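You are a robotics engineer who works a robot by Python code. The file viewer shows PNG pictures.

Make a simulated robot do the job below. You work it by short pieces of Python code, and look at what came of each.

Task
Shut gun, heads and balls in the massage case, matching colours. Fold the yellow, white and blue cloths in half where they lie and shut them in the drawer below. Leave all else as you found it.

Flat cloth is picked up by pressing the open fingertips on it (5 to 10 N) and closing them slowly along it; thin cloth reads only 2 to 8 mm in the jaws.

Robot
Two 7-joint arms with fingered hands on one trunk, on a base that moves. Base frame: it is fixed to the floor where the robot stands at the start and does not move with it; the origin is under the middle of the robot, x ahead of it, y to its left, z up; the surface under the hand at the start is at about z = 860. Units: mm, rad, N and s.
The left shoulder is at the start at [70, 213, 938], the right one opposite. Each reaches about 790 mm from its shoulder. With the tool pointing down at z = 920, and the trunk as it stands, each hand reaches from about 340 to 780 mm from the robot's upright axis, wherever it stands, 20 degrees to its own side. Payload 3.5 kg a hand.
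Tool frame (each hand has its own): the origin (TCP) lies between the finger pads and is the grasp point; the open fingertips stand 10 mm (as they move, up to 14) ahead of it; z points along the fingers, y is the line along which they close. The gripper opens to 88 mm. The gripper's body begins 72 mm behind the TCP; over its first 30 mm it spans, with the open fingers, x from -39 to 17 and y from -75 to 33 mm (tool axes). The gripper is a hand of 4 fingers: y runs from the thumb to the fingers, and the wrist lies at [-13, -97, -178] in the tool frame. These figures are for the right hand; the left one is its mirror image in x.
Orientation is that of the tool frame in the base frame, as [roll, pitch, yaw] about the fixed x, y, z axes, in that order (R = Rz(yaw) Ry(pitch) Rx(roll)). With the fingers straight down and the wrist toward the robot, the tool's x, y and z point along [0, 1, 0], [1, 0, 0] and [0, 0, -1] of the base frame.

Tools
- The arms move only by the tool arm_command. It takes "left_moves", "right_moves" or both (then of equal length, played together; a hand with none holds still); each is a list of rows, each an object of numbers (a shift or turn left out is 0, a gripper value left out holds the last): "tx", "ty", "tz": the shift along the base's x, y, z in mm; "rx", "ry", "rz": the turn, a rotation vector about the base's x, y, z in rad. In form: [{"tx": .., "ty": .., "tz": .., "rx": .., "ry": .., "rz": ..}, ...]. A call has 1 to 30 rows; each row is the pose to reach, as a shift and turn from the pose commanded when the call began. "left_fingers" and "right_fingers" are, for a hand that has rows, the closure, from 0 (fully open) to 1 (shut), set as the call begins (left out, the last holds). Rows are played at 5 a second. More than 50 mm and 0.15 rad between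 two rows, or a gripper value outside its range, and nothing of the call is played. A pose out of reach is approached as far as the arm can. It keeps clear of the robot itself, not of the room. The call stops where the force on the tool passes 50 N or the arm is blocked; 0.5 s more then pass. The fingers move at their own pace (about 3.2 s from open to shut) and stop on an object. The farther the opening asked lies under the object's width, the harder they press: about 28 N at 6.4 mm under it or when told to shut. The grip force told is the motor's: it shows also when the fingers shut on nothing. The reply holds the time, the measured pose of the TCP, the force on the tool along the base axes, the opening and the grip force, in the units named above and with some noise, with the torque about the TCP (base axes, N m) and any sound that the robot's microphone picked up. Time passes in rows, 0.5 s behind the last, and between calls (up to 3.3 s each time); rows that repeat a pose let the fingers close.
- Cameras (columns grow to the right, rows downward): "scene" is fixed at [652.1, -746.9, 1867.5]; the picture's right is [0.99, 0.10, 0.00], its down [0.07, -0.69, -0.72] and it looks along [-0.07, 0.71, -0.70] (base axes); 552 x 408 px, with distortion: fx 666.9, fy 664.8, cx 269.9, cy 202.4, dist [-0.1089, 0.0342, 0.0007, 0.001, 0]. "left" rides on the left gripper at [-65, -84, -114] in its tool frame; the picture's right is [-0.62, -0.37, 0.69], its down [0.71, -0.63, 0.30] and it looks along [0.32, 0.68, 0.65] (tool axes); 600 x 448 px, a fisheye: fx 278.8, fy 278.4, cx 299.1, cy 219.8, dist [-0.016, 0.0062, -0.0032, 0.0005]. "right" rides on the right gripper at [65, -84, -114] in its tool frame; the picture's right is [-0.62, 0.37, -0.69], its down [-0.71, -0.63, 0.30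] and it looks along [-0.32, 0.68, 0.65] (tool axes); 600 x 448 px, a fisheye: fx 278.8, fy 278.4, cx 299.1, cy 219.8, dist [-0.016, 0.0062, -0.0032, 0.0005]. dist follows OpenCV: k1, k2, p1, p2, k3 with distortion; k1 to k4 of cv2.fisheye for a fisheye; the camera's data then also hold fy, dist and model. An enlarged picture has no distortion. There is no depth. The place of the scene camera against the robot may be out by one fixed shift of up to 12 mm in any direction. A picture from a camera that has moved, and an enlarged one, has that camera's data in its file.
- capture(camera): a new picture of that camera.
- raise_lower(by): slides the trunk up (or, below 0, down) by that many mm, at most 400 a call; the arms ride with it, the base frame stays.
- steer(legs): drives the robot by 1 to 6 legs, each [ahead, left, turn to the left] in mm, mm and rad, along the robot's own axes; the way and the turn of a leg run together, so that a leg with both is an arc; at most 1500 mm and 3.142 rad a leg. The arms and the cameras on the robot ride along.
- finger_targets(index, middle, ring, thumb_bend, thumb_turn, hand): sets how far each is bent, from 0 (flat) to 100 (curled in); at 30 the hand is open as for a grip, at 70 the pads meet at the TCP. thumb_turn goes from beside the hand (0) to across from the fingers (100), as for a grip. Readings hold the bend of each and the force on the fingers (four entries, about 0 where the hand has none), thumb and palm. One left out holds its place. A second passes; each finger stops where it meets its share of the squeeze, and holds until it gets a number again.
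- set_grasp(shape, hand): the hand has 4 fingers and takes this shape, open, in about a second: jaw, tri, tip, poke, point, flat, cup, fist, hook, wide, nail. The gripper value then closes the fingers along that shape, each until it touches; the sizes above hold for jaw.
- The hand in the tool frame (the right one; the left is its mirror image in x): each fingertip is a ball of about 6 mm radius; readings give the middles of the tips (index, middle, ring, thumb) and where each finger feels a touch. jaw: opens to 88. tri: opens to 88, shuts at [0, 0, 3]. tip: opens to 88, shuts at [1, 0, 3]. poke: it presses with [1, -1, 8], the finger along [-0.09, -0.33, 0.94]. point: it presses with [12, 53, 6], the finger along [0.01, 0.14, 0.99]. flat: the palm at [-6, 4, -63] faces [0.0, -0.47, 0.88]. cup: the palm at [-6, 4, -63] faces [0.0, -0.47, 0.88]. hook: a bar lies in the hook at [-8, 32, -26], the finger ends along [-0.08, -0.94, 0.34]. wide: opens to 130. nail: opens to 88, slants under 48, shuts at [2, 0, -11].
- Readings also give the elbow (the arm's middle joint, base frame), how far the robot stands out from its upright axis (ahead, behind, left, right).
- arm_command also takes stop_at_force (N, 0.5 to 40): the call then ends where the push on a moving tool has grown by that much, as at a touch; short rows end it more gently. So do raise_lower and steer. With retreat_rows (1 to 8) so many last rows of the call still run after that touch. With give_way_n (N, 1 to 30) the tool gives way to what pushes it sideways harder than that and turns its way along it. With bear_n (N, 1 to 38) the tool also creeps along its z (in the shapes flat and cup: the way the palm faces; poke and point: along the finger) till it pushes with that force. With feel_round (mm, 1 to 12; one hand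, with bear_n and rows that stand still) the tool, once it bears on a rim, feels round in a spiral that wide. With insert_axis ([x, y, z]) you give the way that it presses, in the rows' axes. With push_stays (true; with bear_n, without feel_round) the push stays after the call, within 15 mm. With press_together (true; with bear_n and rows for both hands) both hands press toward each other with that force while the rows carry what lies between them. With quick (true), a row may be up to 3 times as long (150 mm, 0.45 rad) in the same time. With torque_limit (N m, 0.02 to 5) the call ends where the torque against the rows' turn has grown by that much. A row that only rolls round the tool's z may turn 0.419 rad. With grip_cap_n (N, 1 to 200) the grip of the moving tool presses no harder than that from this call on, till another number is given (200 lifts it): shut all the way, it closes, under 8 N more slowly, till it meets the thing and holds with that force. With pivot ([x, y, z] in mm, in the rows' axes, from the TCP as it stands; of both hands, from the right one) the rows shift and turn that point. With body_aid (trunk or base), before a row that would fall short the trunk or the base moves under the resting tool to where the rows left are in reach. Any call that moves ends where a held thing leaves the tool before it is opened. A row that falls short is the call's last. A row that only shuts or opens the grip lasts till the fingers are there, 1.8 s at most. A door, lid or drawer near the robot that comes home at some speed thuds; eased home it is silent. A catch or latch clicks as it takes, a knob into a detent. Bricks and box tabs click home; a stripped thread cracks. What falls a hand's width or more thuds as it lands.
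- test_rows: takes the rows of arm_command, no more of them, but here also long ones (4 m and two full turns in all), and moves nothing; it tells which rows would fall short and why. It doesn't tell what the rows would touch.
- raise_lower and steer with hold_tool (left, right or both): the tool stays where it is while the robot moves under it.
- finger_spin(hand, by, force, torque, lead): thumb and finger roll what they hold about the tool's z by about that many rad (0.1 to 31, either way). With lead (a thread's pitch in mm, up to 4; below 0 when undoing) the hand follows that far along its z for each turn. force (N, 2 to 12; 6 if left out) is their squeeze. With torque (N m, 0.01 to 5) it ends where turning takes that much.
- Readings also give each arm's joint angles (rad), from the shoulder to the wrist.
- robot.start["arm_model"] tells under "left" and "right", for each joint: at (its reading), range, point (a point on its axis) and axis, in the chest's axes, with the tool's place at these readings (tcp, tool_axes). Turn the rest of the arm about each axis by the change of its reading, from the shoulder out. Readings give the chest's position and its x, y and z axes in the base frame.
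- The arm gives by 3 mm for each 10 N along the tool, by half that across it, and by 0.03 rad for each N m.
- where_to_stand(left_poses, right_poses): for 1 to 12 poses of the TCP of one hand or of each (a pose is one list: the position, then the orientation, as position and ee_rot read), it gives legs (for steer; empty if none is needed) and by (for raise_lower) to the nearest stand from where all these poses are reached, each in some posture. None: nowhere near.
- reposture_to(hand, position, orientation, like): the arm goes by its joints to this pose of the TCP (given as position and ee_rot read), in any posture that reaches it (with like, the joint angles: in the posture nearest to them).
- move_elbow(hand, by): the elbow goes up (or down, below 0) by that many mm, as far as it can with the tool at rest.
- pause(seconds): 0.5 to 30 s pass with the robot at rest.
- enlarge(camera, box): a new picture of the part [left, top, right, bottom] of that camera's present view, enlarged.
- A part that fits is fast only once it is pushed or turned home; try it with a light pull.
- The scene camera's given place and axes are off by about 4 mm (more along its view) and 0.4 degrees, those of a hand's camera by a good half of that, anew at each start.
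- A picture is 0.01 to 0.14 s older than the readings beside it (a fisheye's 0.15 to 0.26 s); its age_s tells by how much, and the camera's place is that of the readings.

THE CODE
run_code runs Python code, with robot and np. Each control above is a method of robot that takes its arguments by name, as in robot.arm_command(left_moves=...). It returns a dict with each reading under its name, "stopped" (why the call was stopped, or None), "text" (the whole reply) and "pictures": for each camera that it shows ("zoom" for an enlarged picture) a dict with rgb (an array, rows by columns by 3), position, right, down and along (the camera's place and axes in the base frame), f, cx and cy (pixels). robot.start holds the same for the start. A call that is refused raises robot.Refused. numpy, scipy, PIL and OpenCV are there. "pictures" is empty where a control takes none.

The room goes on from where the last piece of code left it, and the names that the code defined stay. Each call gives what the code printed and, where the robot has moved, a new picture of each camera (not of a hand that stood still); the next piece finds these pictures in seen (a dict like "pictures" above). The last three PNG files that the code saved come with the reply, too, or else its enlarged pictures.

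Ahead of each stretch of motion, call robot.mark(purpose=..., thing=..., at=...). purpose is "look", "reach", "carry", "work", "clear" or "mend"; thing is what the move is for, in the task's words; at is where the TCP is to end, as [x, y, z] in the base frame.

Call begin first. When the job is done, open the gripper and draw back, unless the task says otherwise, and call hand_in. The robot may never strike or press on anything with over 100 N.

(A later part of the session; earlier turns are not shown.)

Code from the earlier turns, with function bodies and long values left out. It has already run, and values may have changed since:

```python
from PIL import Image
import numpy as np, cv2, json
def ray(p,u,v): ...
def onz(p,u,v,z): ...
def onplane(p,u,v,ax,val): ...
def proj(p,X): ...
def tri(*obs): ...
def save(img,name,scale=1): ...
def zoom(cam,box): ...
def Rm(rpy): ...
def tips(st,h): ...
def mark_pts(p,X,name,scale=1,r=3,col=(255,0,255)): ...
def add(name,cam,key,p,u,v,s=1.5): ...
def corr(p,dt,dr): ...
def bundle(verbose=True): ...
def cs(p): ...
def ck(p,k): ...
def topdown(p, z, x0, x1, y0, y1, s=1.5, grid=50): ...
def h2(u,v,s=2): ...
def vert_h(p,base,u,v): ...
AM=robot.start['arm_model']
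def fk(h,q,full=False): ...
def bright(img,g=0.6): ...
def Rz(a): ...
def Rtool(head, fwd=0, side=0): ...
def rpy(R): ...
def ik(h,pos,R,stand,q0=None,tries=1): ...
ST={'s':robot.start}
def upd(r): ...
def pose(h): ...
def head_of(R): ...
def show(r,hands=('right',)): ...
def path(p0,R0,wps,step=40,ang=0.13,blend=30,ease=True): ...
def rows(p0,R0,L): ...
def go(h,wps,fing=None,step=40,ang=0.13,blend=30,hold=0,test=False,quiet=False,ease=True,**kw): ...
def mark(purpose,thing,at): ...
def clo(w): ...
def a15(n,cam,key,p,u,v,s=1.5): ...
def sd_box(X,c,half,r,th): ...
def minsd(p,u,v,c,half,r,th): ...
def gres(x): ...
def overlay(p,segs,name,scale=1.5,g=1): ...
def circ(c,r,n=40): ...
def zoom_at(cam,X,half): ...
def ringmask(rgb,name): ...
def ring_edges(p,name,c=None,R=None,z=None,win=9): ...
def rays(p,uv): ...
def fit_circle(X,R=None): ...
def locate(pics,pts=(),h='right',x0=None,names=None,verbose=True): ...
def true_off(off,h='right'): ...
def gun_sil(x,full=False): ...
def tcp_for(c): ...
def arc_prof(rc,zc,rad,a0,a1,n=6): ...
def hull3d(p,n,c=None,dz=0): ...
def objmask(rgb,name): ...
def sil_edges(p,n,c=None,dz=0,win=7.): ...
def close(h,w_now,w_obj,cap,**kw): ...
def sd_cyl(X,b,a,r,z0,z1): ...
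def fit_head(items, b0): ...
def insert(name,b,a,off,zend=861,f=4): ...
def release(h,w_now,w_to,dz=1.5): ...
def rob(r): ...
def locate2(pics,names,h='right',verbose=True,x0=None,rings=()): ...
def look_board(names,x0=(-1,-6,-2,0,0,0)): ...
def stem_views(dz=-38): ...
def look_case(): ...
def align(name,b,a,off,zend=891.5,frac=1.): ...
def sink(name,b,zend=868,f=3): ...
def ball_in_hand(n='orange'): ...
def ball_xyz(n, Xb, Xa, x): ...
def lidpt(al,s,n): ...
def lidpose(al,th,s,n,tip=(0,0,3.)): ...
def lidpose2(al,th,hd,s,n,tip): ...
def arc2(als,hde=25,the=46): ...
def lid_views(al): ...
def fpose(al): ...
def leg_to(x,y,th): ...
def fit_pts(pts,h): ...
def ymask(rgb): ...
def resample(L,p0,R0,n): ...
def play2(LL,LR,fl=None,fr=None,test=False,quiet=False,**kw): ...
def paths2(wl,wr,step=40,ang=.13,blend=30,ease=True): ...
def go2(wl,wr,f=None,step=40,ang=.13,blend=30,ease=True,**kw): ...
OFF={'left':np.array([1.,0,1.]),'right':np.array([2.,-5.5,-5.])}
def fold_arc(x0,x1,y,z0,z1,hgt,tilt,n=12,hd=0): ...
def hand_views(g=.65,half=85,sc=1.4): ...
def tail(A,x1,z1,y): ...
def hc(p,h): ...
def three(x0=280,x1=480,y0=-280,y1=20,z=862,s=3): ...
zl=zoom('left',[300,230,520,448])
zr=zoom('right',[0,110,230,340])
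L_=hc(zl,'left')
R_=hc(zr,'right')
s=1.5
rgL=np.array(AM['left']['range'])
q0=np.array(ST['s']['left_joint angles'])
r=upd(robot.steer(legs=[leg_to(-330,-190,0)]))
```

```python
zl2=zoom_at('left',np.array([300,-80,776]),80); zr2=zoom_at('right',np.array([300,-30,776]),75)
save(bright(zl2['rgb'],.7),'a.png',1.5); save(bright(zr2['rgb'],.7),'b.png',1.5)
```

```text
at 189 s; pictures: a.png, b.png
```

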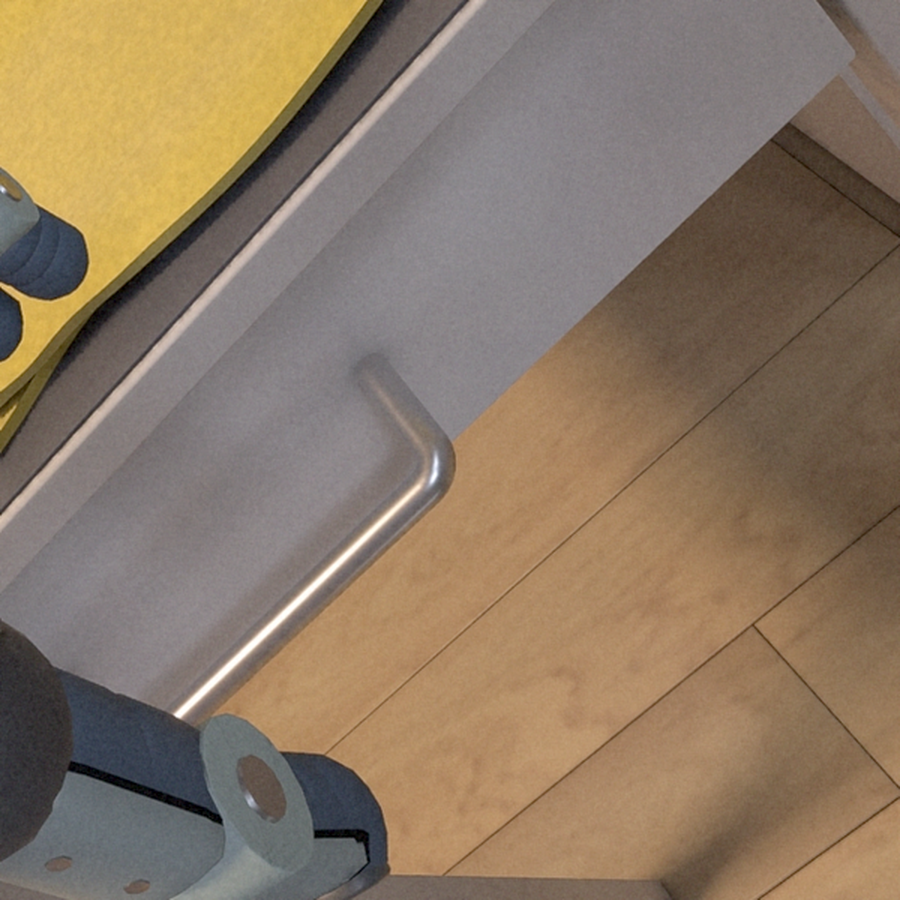

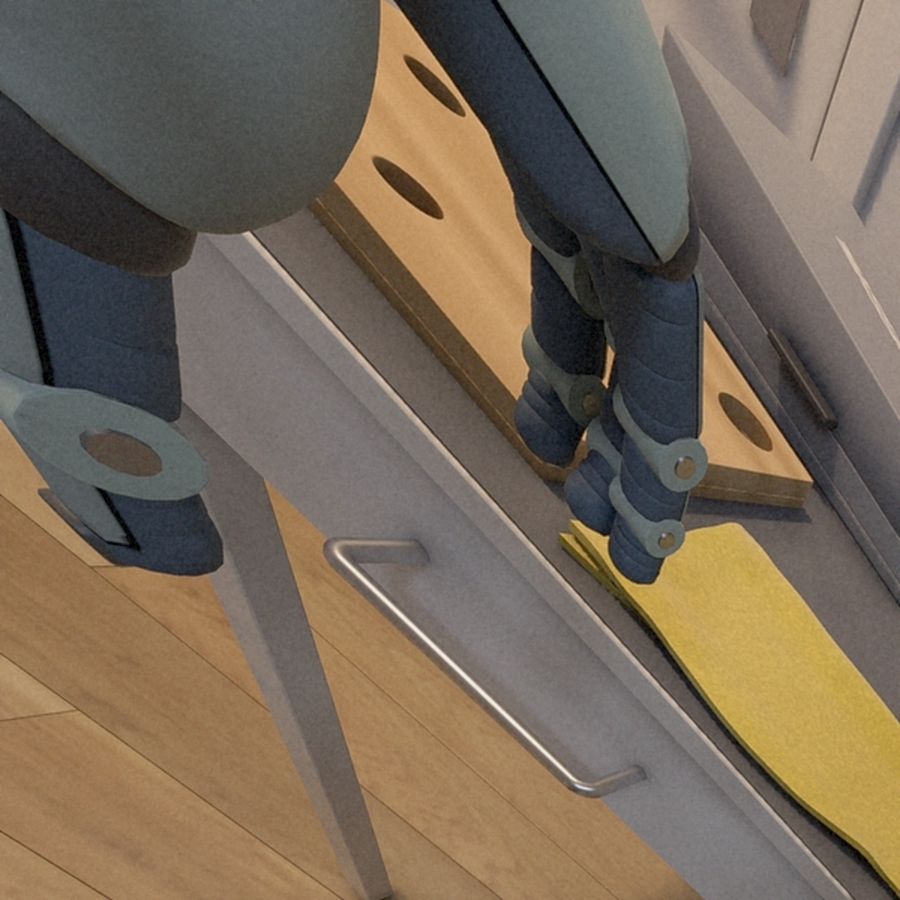

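```python
L2=hc(zl2,'left'); R2=hc(zr2,'right')
print('corner R',tri((L_,*h2(355,222,s)),(L2,*h2(440,468,s))), tri((L_,*h2(355,222,s)),(R2,*h2(590,790,s))))
print('post R',tri((L_,*h2(280,130,s)),(L2,*h2(372,368,s))),tri((L_,*h2(280,130,s)),(R2,*h2(637,773,s))))
print('corner L',tri((L_,*h2(95,375,s)),(R2,*h2(336,550,s))))
print('post L',tri((L_,*h2(54,292,s)),(R2,*h2(415,551,s))))
print('front corner',onplane(L2,*h2(853,58,s),0,320).round(1), 'front left',onplane(R2,*h2(182,405,s),0,320).round(1),'top lower edge',onplane(L2,*h2(300,280,s),0,313).round(1))
```

```text
corner R (array([283.1, -78.9, 774.2]), [1.5, 1.5]) (array([284.4, -81.9, 781.9]), [4.0, 4.0])
post R (array([319.5, -81.8, 773.6]), [0.7, 0.7]) (array([319.3, -82.9, 777.7]), [1.6, 1.6])
corner L (array([283.4,  47. , 787.6]), [0.9, 0.9])
post L (array([319.1,  54. , 781.1]), [0.4, 0.4])
front corner [ 320.  -225.5  713.1] front left [320.  180.9 723.5] top lower edge [313.  -98.2 832. ]
at 189 s; pictures: none, as the robot has not moved
```

```python
G=np.array([283,-20,772.]); Rg=Rtool(0,45)
mark('reach','drawer',G)
wps=[(G-Rg[:,2]*60,Rg),(G,Rg)]
go('left',wps,test=True)
r=go('left',wps,fing=clo(36),step=40,blend=35)
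robot.pause(seconds=0.5)
a=zoom_at('left',G,90); save(bright(a['rgb'],.7),'a.png',1.3)
b=zoom_at('right',G,45); save(bright(b['rgb'],.7),'b.png',1.3)
z=zoom_at('scene',G+[0,0,10],46); save(bright(z['rgb'],.8),'s.png',1.5)
```

```text
9 rows: every row is in reach
left fingertips at the last pose, as now bent (base frame): [[315.0, -24.0, 798.0], [314.0, -10.0, 799.0], [312.0, 4.0, 801.0], [255.0, -19.0, 741.0]]
left pos [282.9, -19.6, 771.1] head 0.1 z [0.706, -0.001, -0.708] F [-0.5, -0.5, 0.4] T [0.02, 0.05, 0.06] w 35.6 gf 0.0 ff [0.1, 0.1, 0.1, 0.0, 0.0, 0.1]
t 190.8 base [-330.6, -185.1, -0.005] chest [-322.7, -186.1, 1169.6]
  >> left joints allow a turn about the tool's z of: [1.047, -2.443]
at 191 s; pictures: scene, left, a.png, b.png, s.png
```

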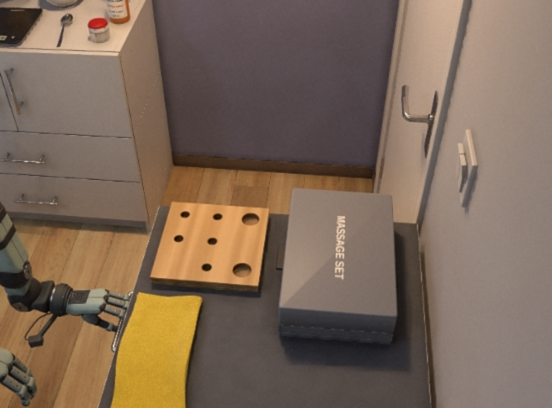

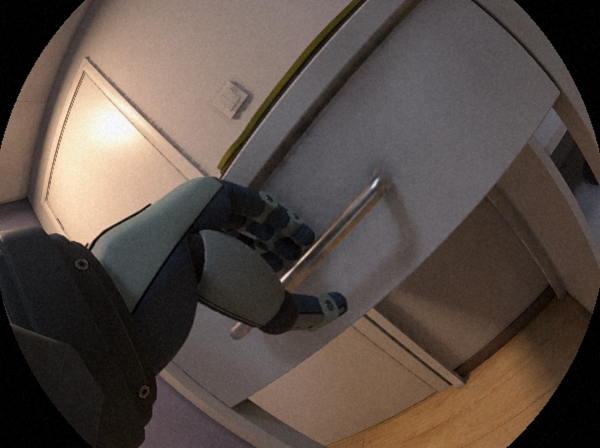

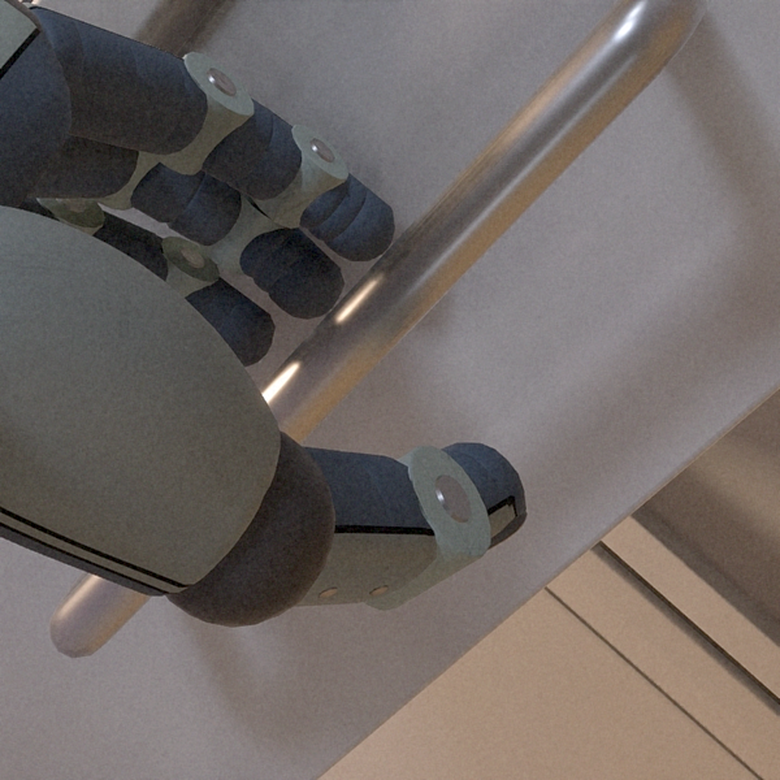

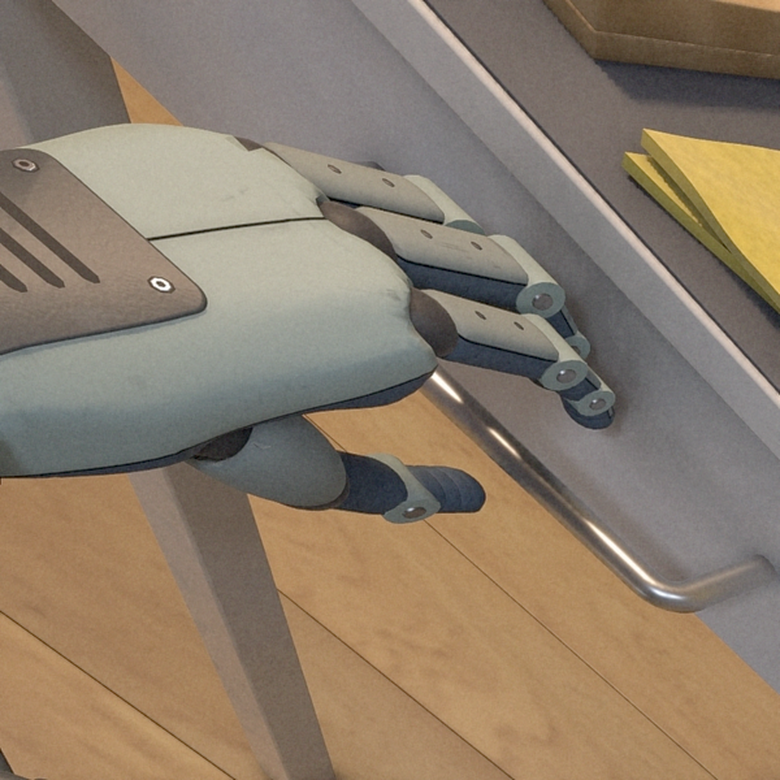

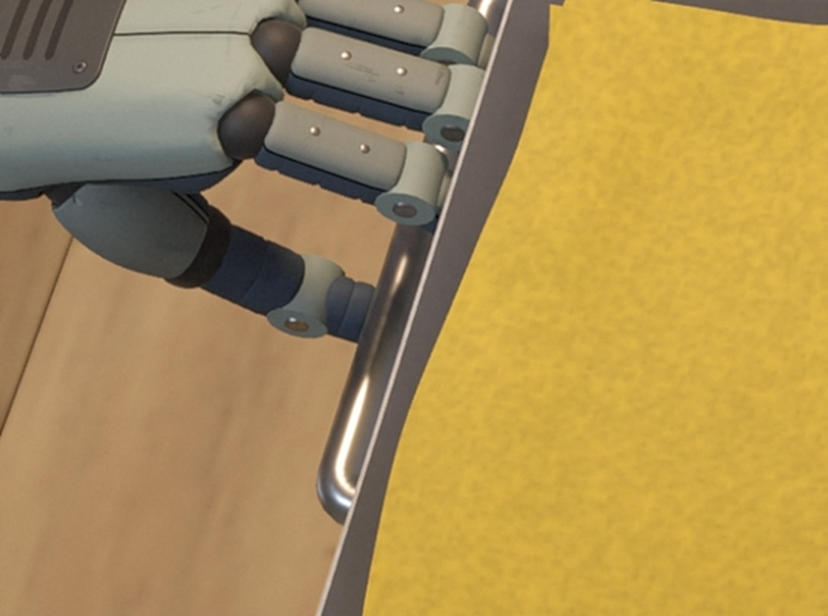

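```python
A_=hc(a,'left'); sc=1.3
for uv in [(320,378),(440,250),(600,75),(100,610)]:
    print(onplane(A_,*h2(*uv,sc),0,283).round(1))
print(pose('left')[0]+OFF['left'])
```

```text
[283.  -11.7 778.4]
[283.  -38.6 778.6]
[283.  -70.5 779.3]
[283.   46.9 778.2]
[284.9 -19.6 773.6]
at 191 s; pictures: none, as the robot has not moved
```

```python
p0,R_0=pose('left')
mark('reach','drawer',p0+[1.5,0,1.5])
r=upd(robot.arm_command(left_moves=[dict(tx=1.5,tz=1.5)]*3,left_fingers=1.0)); show(r,('left',))
```

```text
left pos [284.6, -19.5, 773.0] head 0.1 z [0.706, -0.001, -0.708] F [-0.5, -0.4, 0.0] T [0.0, 0.0, 0.04] w 13.2 gf 0.0 ff [0.0, 0.1, 0.0, 0.0, 0.0, 0.1]
t 192.3 base [-330.6, -185.1, -0.005] chest [-322.7, -186.1, 1169.6]
  >> left joints allow a turn about the tool's z of: [1.047, -2.443]
at 193 s; pictures: scene, left
```

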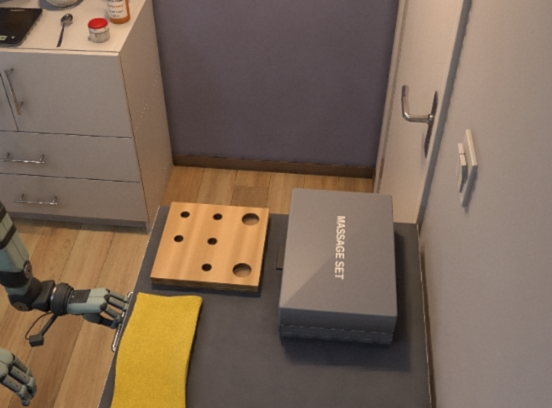

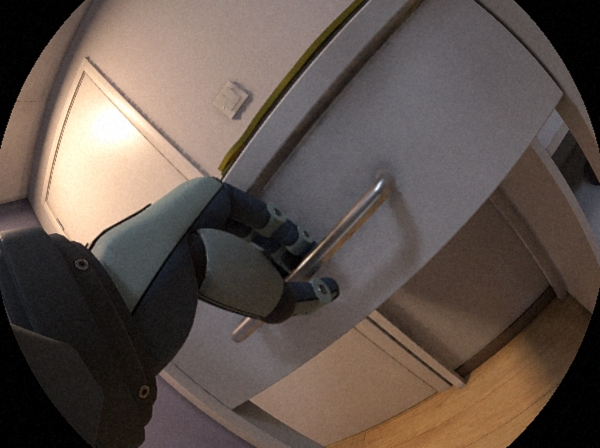

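```python
r=robot.capture(camera='left'); print({k:r[k] for k in r if k.startswith('left_') and k in('left_position','left_grip_width','left_gripper_force','left_ft_force','left_finger forces')})
upd(r)
p0,R_0=pose('left'); BAR=p0-R_0[:,2]*4.8
def barpose(dx,tilt): 
    R=Rtool(0,tilt); return (BAR+[dx,0,0]+R[:,2]*4.8,R)
L=[barpose(dx,45-15*max(0,-dx-20)/150) for dx in (-3,-9,-20,-36,-56,-78,-100,-122,-142,-158,-170)]
mark('work','drawer',L[-1][0])
print(robot.test_rows(left_moves=rows(p0,R_0,L+[barpose(-230,24),barpose(-285,20)]))['text'])
r=upd(robot.arm_command(left_moves=rows(p0,R_0,L),give_way_n=10)); show(r,('left',))
```

```text
{}
every row is in reach
left fingertips at the last pose, as now bent (base frame): [[3.0, -24.0, 770.0], [7.0, -10.0, 772.0], [8.0, 4.0, 776.0], [-11.0, -20.0, 766.0]]
left pos [114.6, -18.6, 769.7] head -0.3 z [0.506, -0.003, -0.863] F [2.7, 1.6, -2.6] T [-0.07, -0.08, 0.01] w 0.0 gf 27.6 ff [20.9, 3.6, 3.4, 0.0, 31.6, 0.1]
t 195.2 base [-330.6, -185.1, -0.005] chest [-321.9, -185.1, 1169.5]
  >> left joints allow a turn about the tool's z of: [0.524, -1.571]
at 195 s; pictures: scene, left
```

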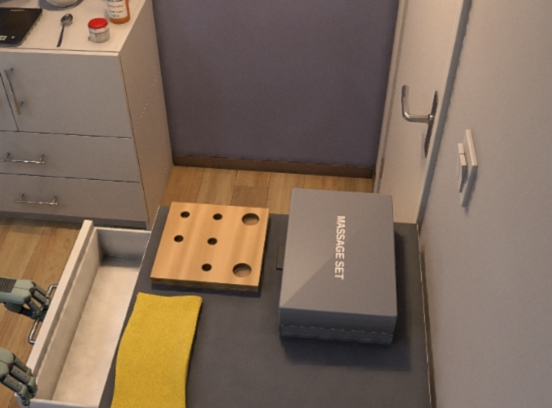

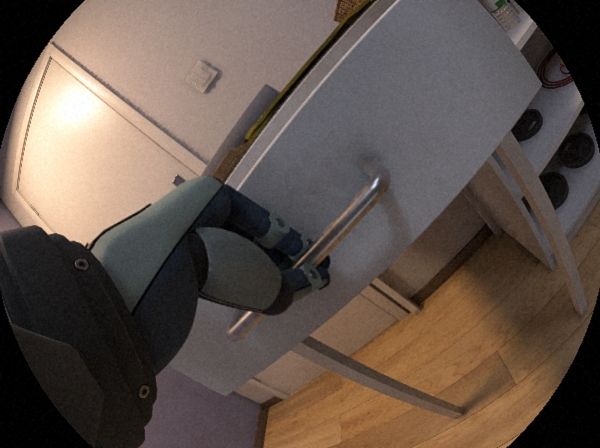

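```python
p0,R_0=pose('left')
L=[barpose(dx,30-8*(-dx-170)/95) for dx in np.linspace(-170,-265,6)[1:]]
mark('work','drawer',L[-1][0])
r=upd(robot.arm_command(left_moves=rows(p0,R_0,L),stop_at_force=12)); show(r,('left',))
z=zoom_at('scene',np.array([190,-10,780]),110); save(bright(z['rgb'],.8),'s.png',1.5)
b=zoom_at('right',np.array([190,-10,740]),110); save(bright(b['rgb'],.8),'b.png',1.3)
```

```text
left pos [18.5, -18.7, 770.4] head 0.1 z [0.376, 0.0, -0.927] F [2.3, 3.2, -10.4] T [-0.08, -0.12, -0.01] w 0.0 gf 27.5 ff [19.8, 3.7, 3.4, 0.0, 34.2, 0.1]
t 199.5 base [-330.6, -185.1, -0.005] chest [-321.3, -184.2, 1169.7]
  >> left joints allow a turn about the tool's z of: [1.222, -0.698]
at 200 s; pictures: scene, left, s.png, b.png
```

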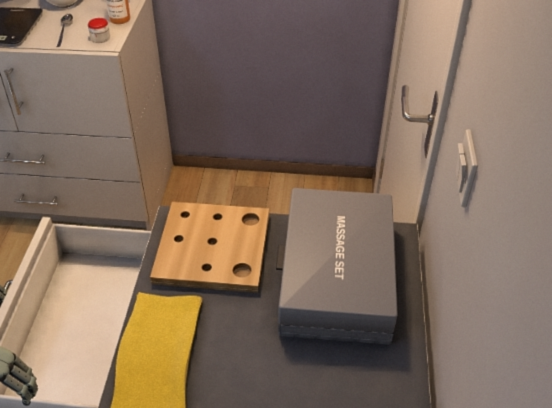

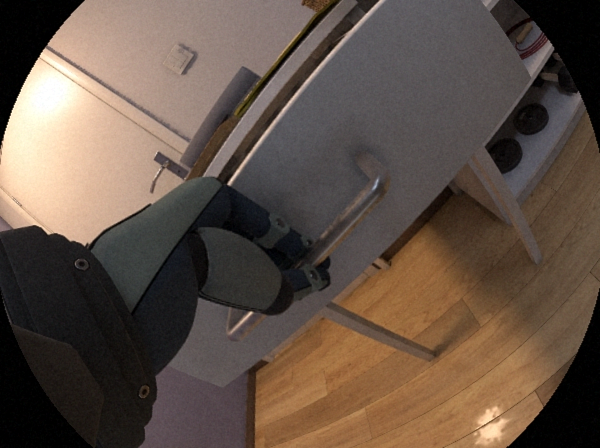

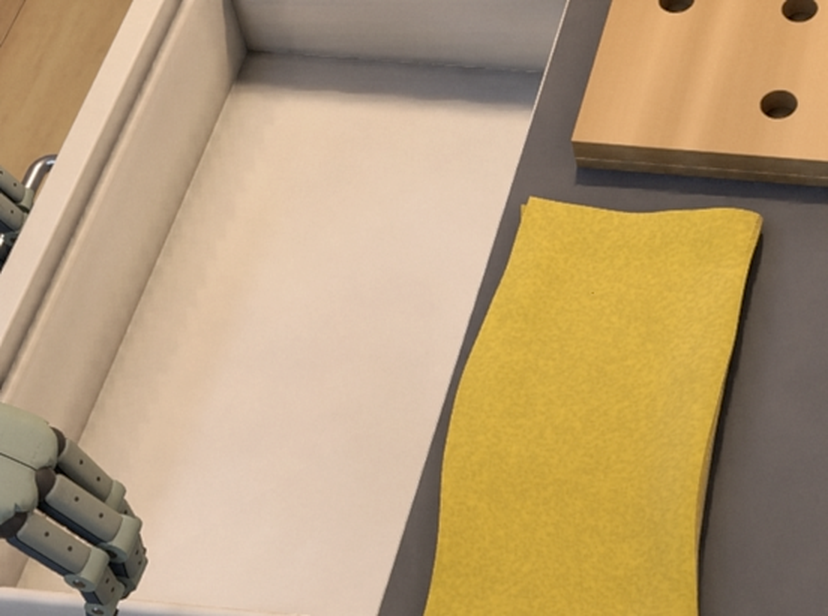

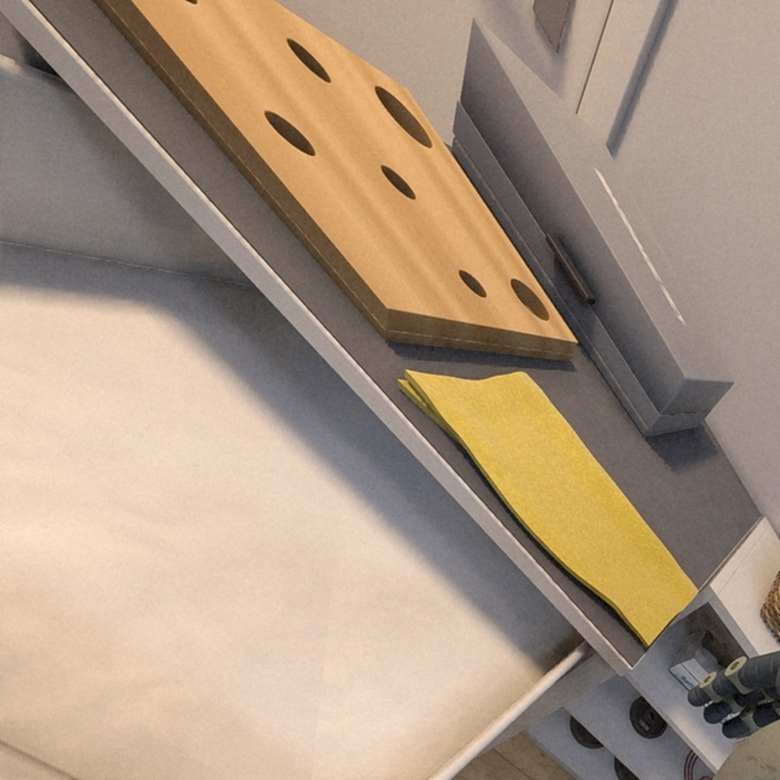

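```python
p0,R_0=pose('left')
mark('clear','drawer',[199,-95,967])
r=upd(robot.arm_command(left_moves=[dict(tz=-2.5)]*4,left_fingers=float(clo(24)))); show(r,('left',))
```

```text
left pos [16.0, -20.5, 772.2] head 0.1 z [0.372, 0.003, -0.928] F [-3.2, -0.7, -1.2] T [0.05, -0.09, 0.1] w 24.4 gf 0.1 ff [0.0, 3.0, 0.0, 0.0, 0.1, 0.0]
t 200.8 base [-330.6, -185.1, -0.005] chest [-323.8, -186.0, 1169.7]
  >> left joints allow a turn about the tool's z of: [1.222, -0.698]
at 201 s; pictures: scene, left
```

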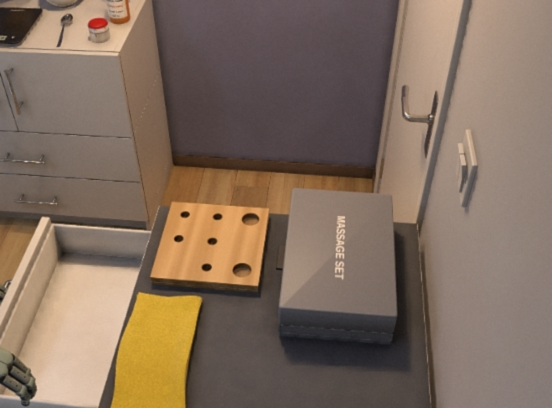

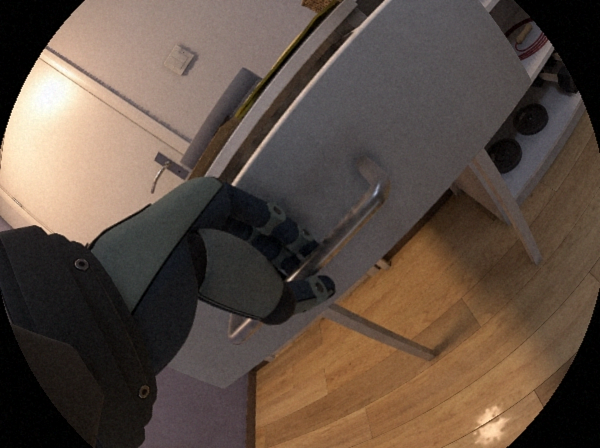

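```python
for wps in ([(np.array([4,-22,797.]),Rtool(0,22)),(np.array([8,-110,850.]),Rtool(0,18)),(np.array([90,-110,880.]),Rtool(0,10)),(np.array([199,-95,967.]),Rtool(0,0))],
            [(np.array([4,-22,797.]),Rtool(0,22)),(np.array([10,-60,850.]),Rtool(-15,15)),(np.array([100,-90,885.]),Rtool(-8,8)),(np.array([199,-95,967.]),Rtool(0,0))]):
    go('left',wps,test=True,blend=12)
```

```text
10 rows: every row is in reach
left fingertips at the last pose, as now bent (base frame): [[218.0, -100.0, 964.0], [215.0, -85.0, 965.0], [217.0, -72.0, 967.0], [179.0, -95.0, 965.0]]
10 rows: left hand would fall short: row 3, 4, 5 (row 3: joint 4 at its end (1 is at the shoulder); short by 15.0 mm and 0.07 rad; another posture of the arm reaches the last pose; with body_aid the robot looks for a place from which the rows are in reach)
left fingertips at the last pose, as now bent (base frame): [[218.0, -100.0, 964.0], [215.0, -85.0, 965.0], [217.0, -72.0, 967.0], [179.0, -95.0, 965.0]]
at 201 s; pictures: scene
```

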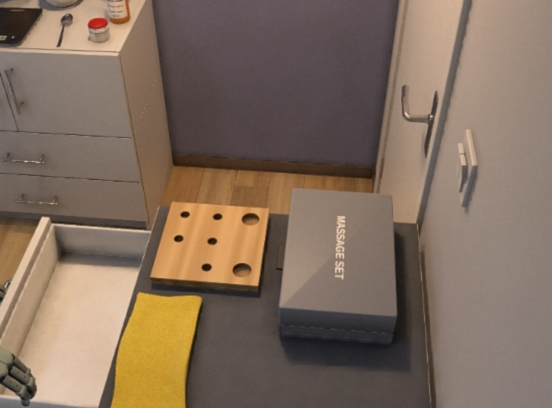

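```python
wps=[(np.array([4,-22,797.]),Rtool(0,22)),(np.array([8,-110,850.]),Rtool(0,18)),(np.array([90,-110,882.]),Rtool(0,10)),(np.array([199,-95,967.]),Rtool(0,0))]
mark('clear','drawer',[199,-95,967])
r=go('left',wps,blend=14)
if not r['stopped']:
    mark('reach','white cloth',[430,-680,967])
    r=upd(robot.steer(legs=[leg_to(-100,-770,0)])); show(r,('left','right'))
    robot.pause(seconds=0.5)
    pl=robot.capture(camera='left')['pictures']['left']; pr=robot.capture(camera='right')['pictures']['right']
    a=topdown(hc(pl,'left'),860,480,900,-1300,-500,s=1.3,grid=50); Image.fromarray(bright(np.array(a),.9)).save('a.png')
    b=topdown(hc(pr,'right'),860,480,900,-1300,-500,s=1.3,grid=50); Image.fromarray(bright(np.array(b),.9)).save('b.png')
```

```text
left pos [200.2, -94.8, 966.3] head -0.1 z [-0.002, 0.0, -1.0] F [-0.2, -0.4, -0.1] T [0.05, -0.03, 0.05] w 22.8 gf 0.1 ff [0.1, 0.0, 0.1, 0.0, 0.0, 0.0]
t 203.4 base [-330.6, -185.0, -0.005] chest [-322.7, -186.0, 1169.2]
  >> left joints allow a turn about the tool's z of: [0.0, -0.349]
left pos [429.4, -666.4, 966.8] head 0.4 z [-0.002, -0.0, -1.0] F [-0.3, -0.4, 0.4] T [0.04, -0.01, 0.03] w 22.8 gf 0.0 ff [0.0, 0.0, 0.0, 0.0, 0.0, 0.0]
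right pos [429.5, -846.9, 972.0] head 0.0 z [-0.002, -0.002, -1.0] F [-0.1, -0.2, 0.4] T [0.03, 0.01, 0.01] w 70.8 gf 0.1 ff [0.1, 0.0, 0.0, 0.0, 0.0, 0.0]
t 207.3 base [-98.2, -763.7, 0.006] chest [-93.1, -761.0, 1169.1]
at 208 s; pictures: scene, right, left, a.png, b.png
```

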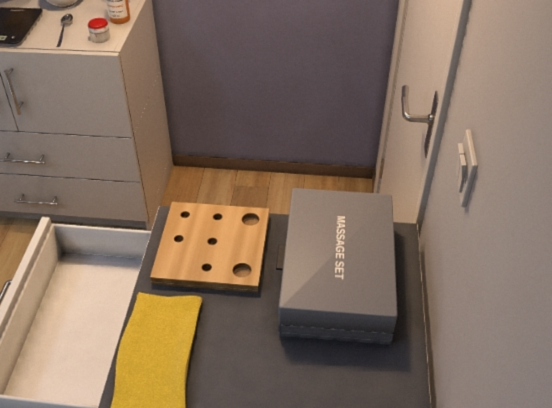

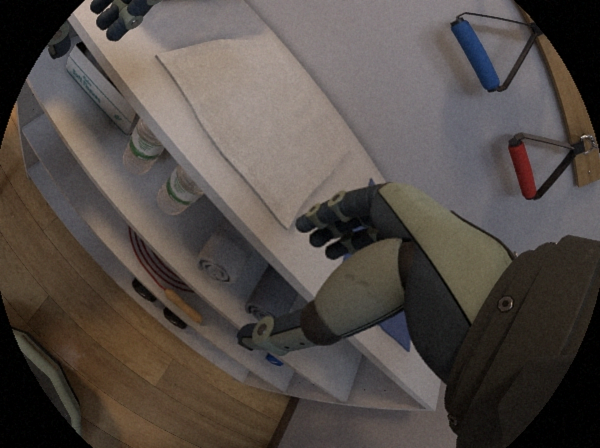

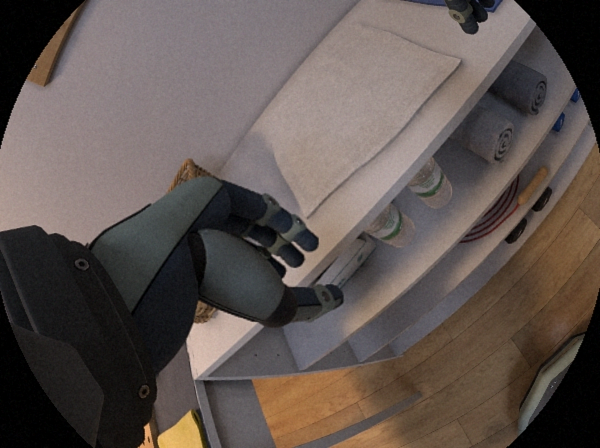

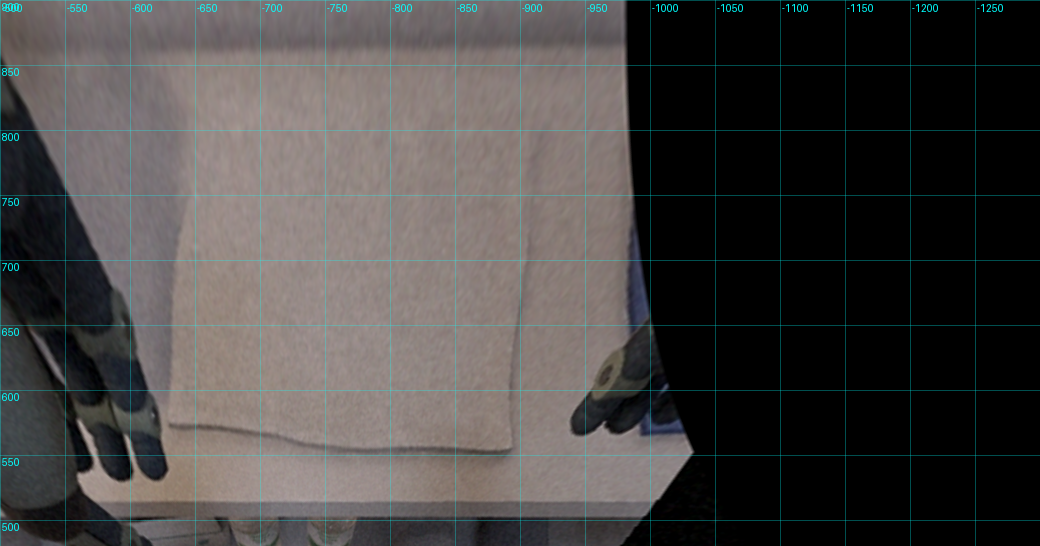

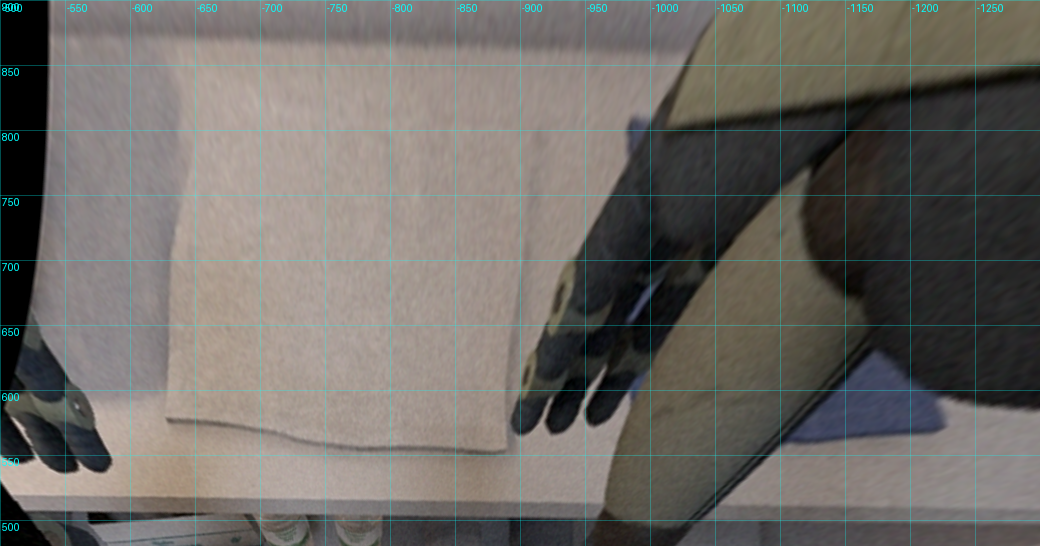

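```python
def stretch(rgb,lo=None,hi=None,blur=0):
    x=np.array(rgb).astype(np.float32)
    if blur: x=cv2.GaussianBlur(x,(0,0),blur)
    g=x.mean(2); 
    lo=np.percentile(g,15) if lo is None else lo; hi=np.percentile(g,99.5) if hi is None else hi
    return np.clip((x-lo)/(hi-lo)*255,0,255).astype(np.uint8)
wl_=zoom_at('left',np.array([690,-770,860]),115); wr_=zoom_at('right',np.array([690,-770,860]),115)
save(stretch(wl_['rgb'],80,175,.8),'a.png',1.6); save(stretch(wr_['rgb'],80,180,.8),'b.png',1.6)
hr=zoom('right',[420,0,600,220]); save(bright(hr['rgb'],.7),'s.png',1.3)
```

```text
at 208 s; pictures: a.png, b.png, s.png
```

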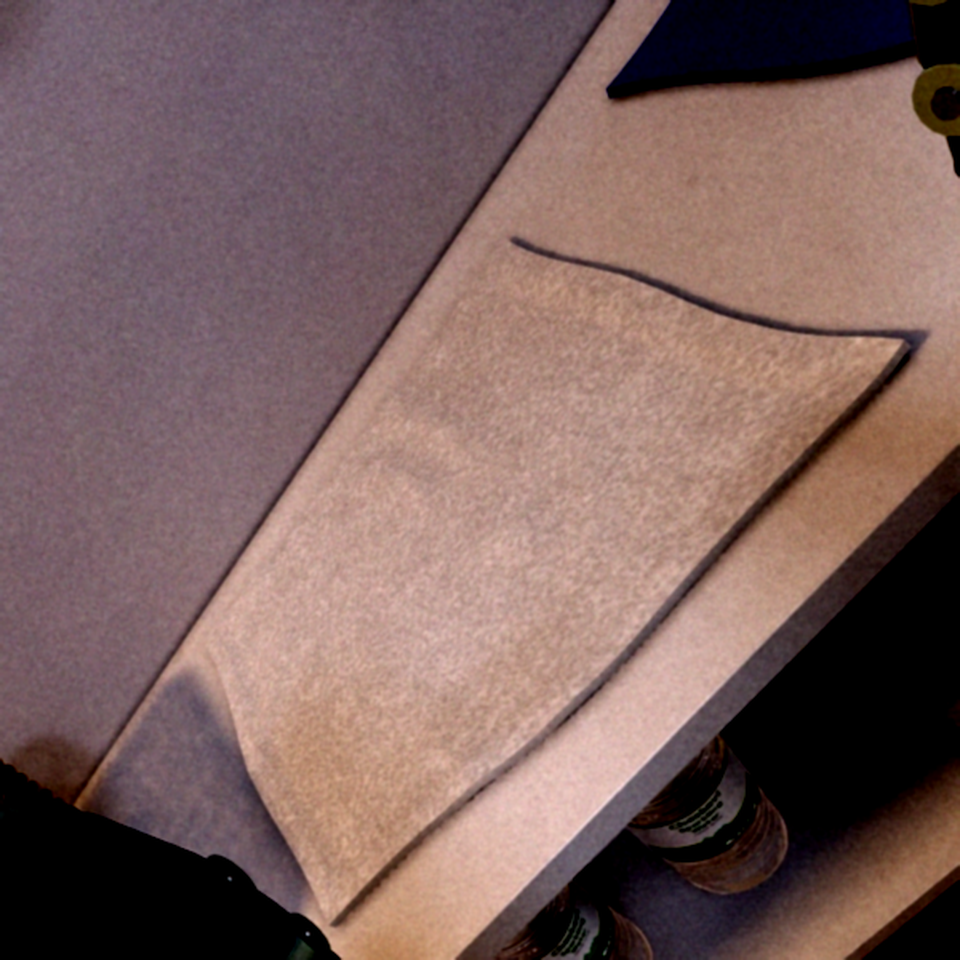

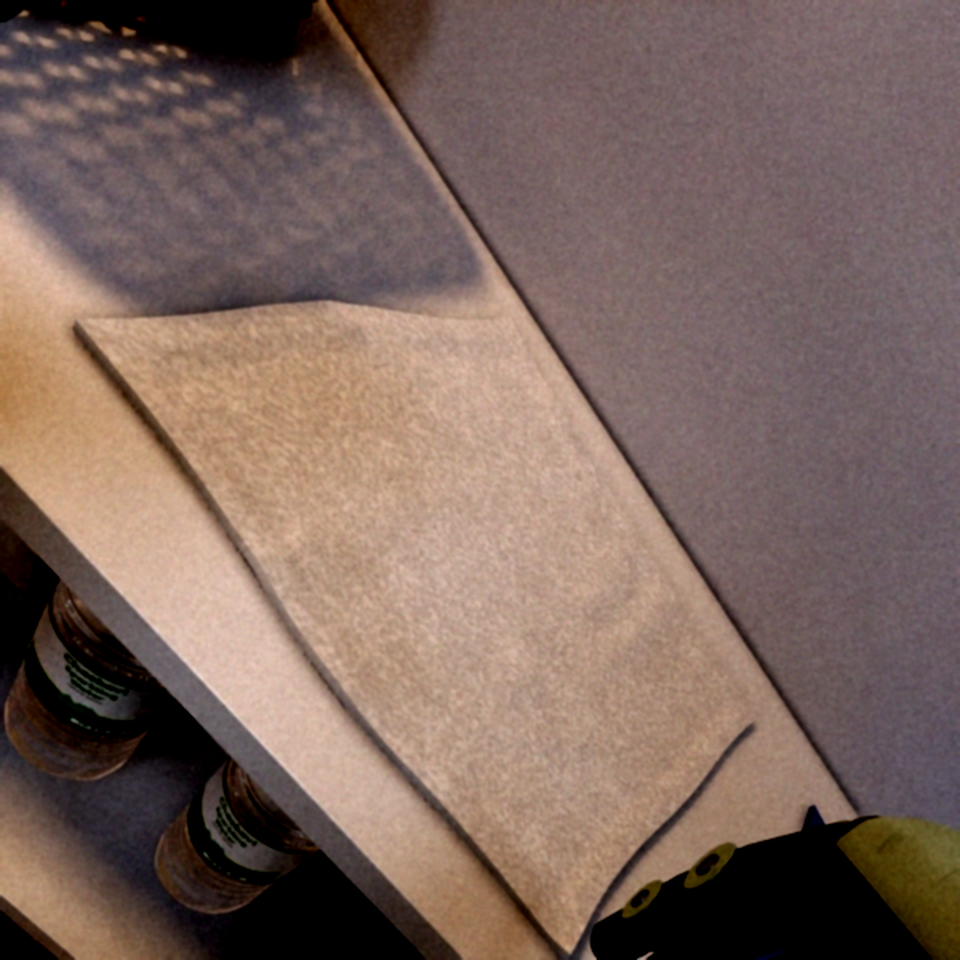

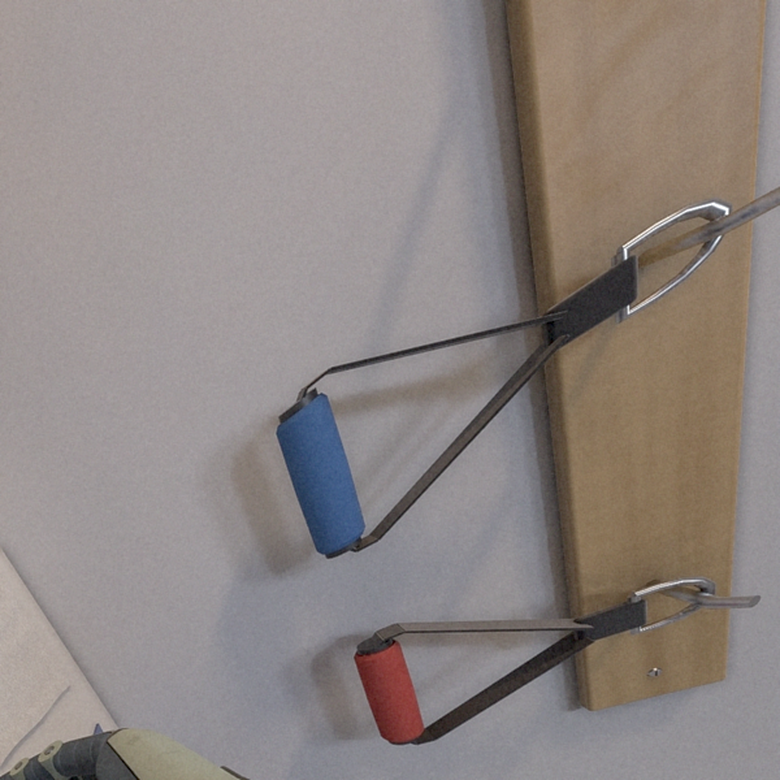

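```python
WL=hc(wl_,'left'); WR=hc(wr_,'right'); s=1.6
for n,a_,b_ in [('NL',(334,915),(80,320)),('NR',(903,342),(571,950)),('FR',(510,243),(748,722)),('FL',(208,645),(508,318))]:
    print(n,tri((WL,*h2(*a_,s)),(WR,*h2(*b_,s))),onz(WL,*h2(*a_,s),861).round(1),onz(WR,*h2(*b_,s),861).round(1))
HR=hc(hr,'right')
for uv in [(300,415),(340,545),(378,650),(400,735),(755,600),(640,260)]: print([onplane(HR,*h2(*uv,1.3),0,x).round() for x in (835,)])
def zavg(cam,X,half,n=6):
    p=robot.capture(camera=cam)['pictures'][cam]; u,v=proj(p,X)[0]
    W,Hh=p['rgb'].shape[1],p['rgb'].shape[0]
    u=np.clip(u,half,W-half); v=np.clip(v,half,Hh-half)
    box=[int(round(u-half)),int(round(v-half)),int(round(u+half)),int(round(v+half))]
    zs=[zoom(cam,box) for i in range(n)]
    q=dict(zs[0]); q['rgb']=np.mean([np.array(z['rgb'],np.float32) for z in zs],0); 
    print(cam,'noise',np.std(np.array(zs[0]['rgb'],np.float32)-zs[-1]['rgb']).round(2))
    return q
fa=zavg('left',np.array([810,-780,860]),75); fb=zavg('right',np.array([810,-780,860]),75)
def td_stretch(q,h,z,x0,x1,y0,y1,s,name,lo=5,hi=99.5,grid=20):
    q=hc(q,h); 
    im=np.array(topdown(dict(q,rgb=np.clip(q['rgb'],0,255)),z,x0,x1,y0,y1,s=s,grid=0)).astype(np.float32)
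    g=im.mean(2); m=g>5
    a,b=np.percentile(g[m],lo),np.percentile(g[m],hi)
    q2=dict(q,rgb=np.clip((np.array(q['rgb'],np.float32)-a)/(b-a)*200+30,0,255))
    topdown(q2,z,x0,x1,y0,y1,s=s,grid=grid).save(name)
td_stretch(fa,'left',861,740,880,-930,-620,3.2,'a.png',25); td_stretch(fb,'right',861,740,880,-930,-620,3.2,'b.png',25)
```

```text
NL (array([ 559. , -640.8,  878.1]), [1.7, 1.7]) [ 573.9 -633.6  861. ] [ 579.5 -627.9  861. ]
NR (array([ 543.2, -882.8,  873.7]), [0.7, 0.7]) [ 553.9 -891.5  861. ] [ 556.2 -889.   861. ]
FR (array([ 786.1, -907.8,  868. ]), [0.3, 0.3]) [ 801.1 -913.8  861. ] [ 799.7 -911.6  861. ]
FL (array([ 823. , -659. ,  864.5]), [4.1, 4.1]) [ 820.9 -658.2  861. ] [ 840.8 -655.5  861. ]
[array([ 835., -821., 1148.])]
[array([ 835., -936., 1146.])]
[array([  835., -1055.,  1147.])]
[array([  835., -1170.,  1143.])]
[array([  835., -1134.,  1341.])]
[array([ 835., -871., 1299.])]
left noise 3.72
right noise 3.86
at 208 s; pictures: a.png, b.png
```

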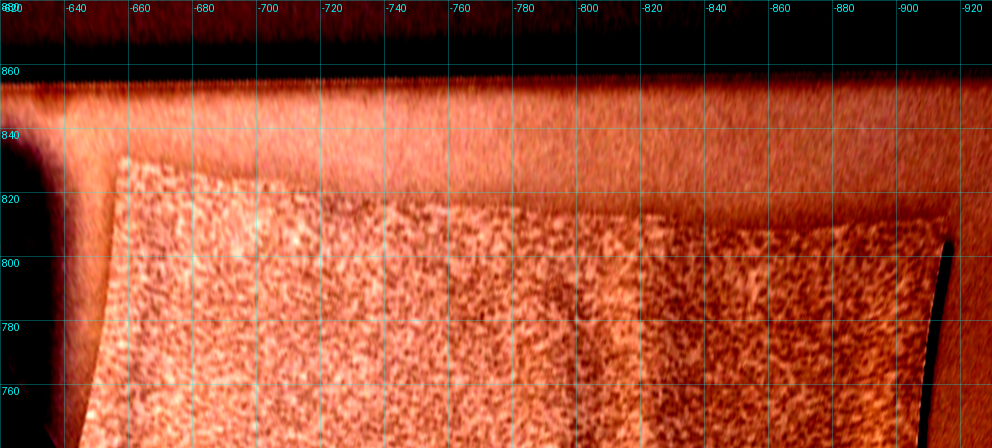

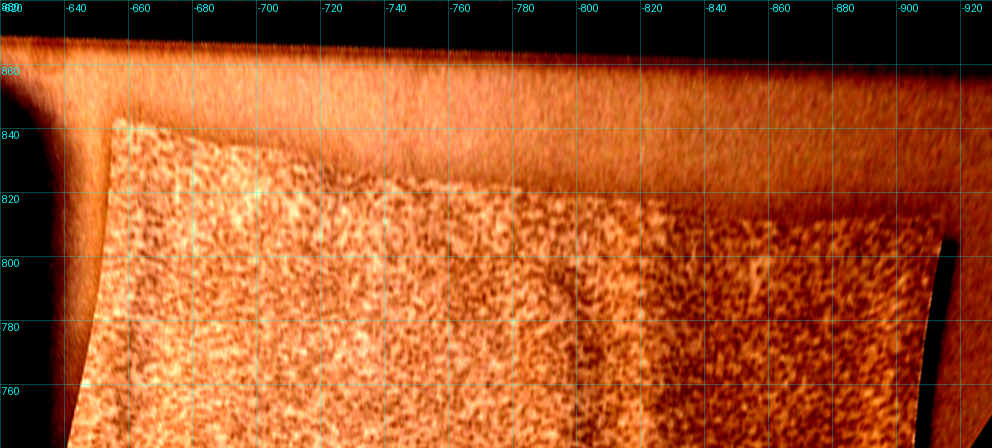

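```python
mark('reach','white cloth',[645,-680,967])
r=upd(robot.steer(legs=[leg_to(125,-772,0)])); show(r,('left','right'))
robot.pause(seconds=0.5)
fa=zavg('left',np.array([810,-770,860]),110); fb=zavg('right',np.array([810,-790,860]),110)
td_stretch(fa,'left',861,740,880,-930,-620,3.2,'a.png',25); td_stretch(fb,'right',861,740,880,-930,-620,3.2,'b.png',25)
```

```text
left pos [654.7, -677.3, 966.8] head 0.0 z [0.0, 0.0, -1.0] F [0.0, -0.6, 0.0] T [0.06, 0.01, 0.04] w 22.8 gf 0.0 ff [0.0, 0.0, 0.0, 0.0, 0.0, 0.0]
right pos [653.9, -857.9, 972.5] head -0.3 z [-0.001, -0.002, -1.0] F [0.2, 0.0, 0.6] T [0.0, 0.04, 0.0] w 70.8 gf 0.0 ff [0.0, 0.0, 0.1, 0.0, 0.0, 0.2]
t 210.4 base [125.6, -770.3, -0.002] chest [132.1, -768.5, 1169.1]
left noise 3.87
right noise 3.74
at 211 s; pictures: scene, right, left, a.png, b.png
```

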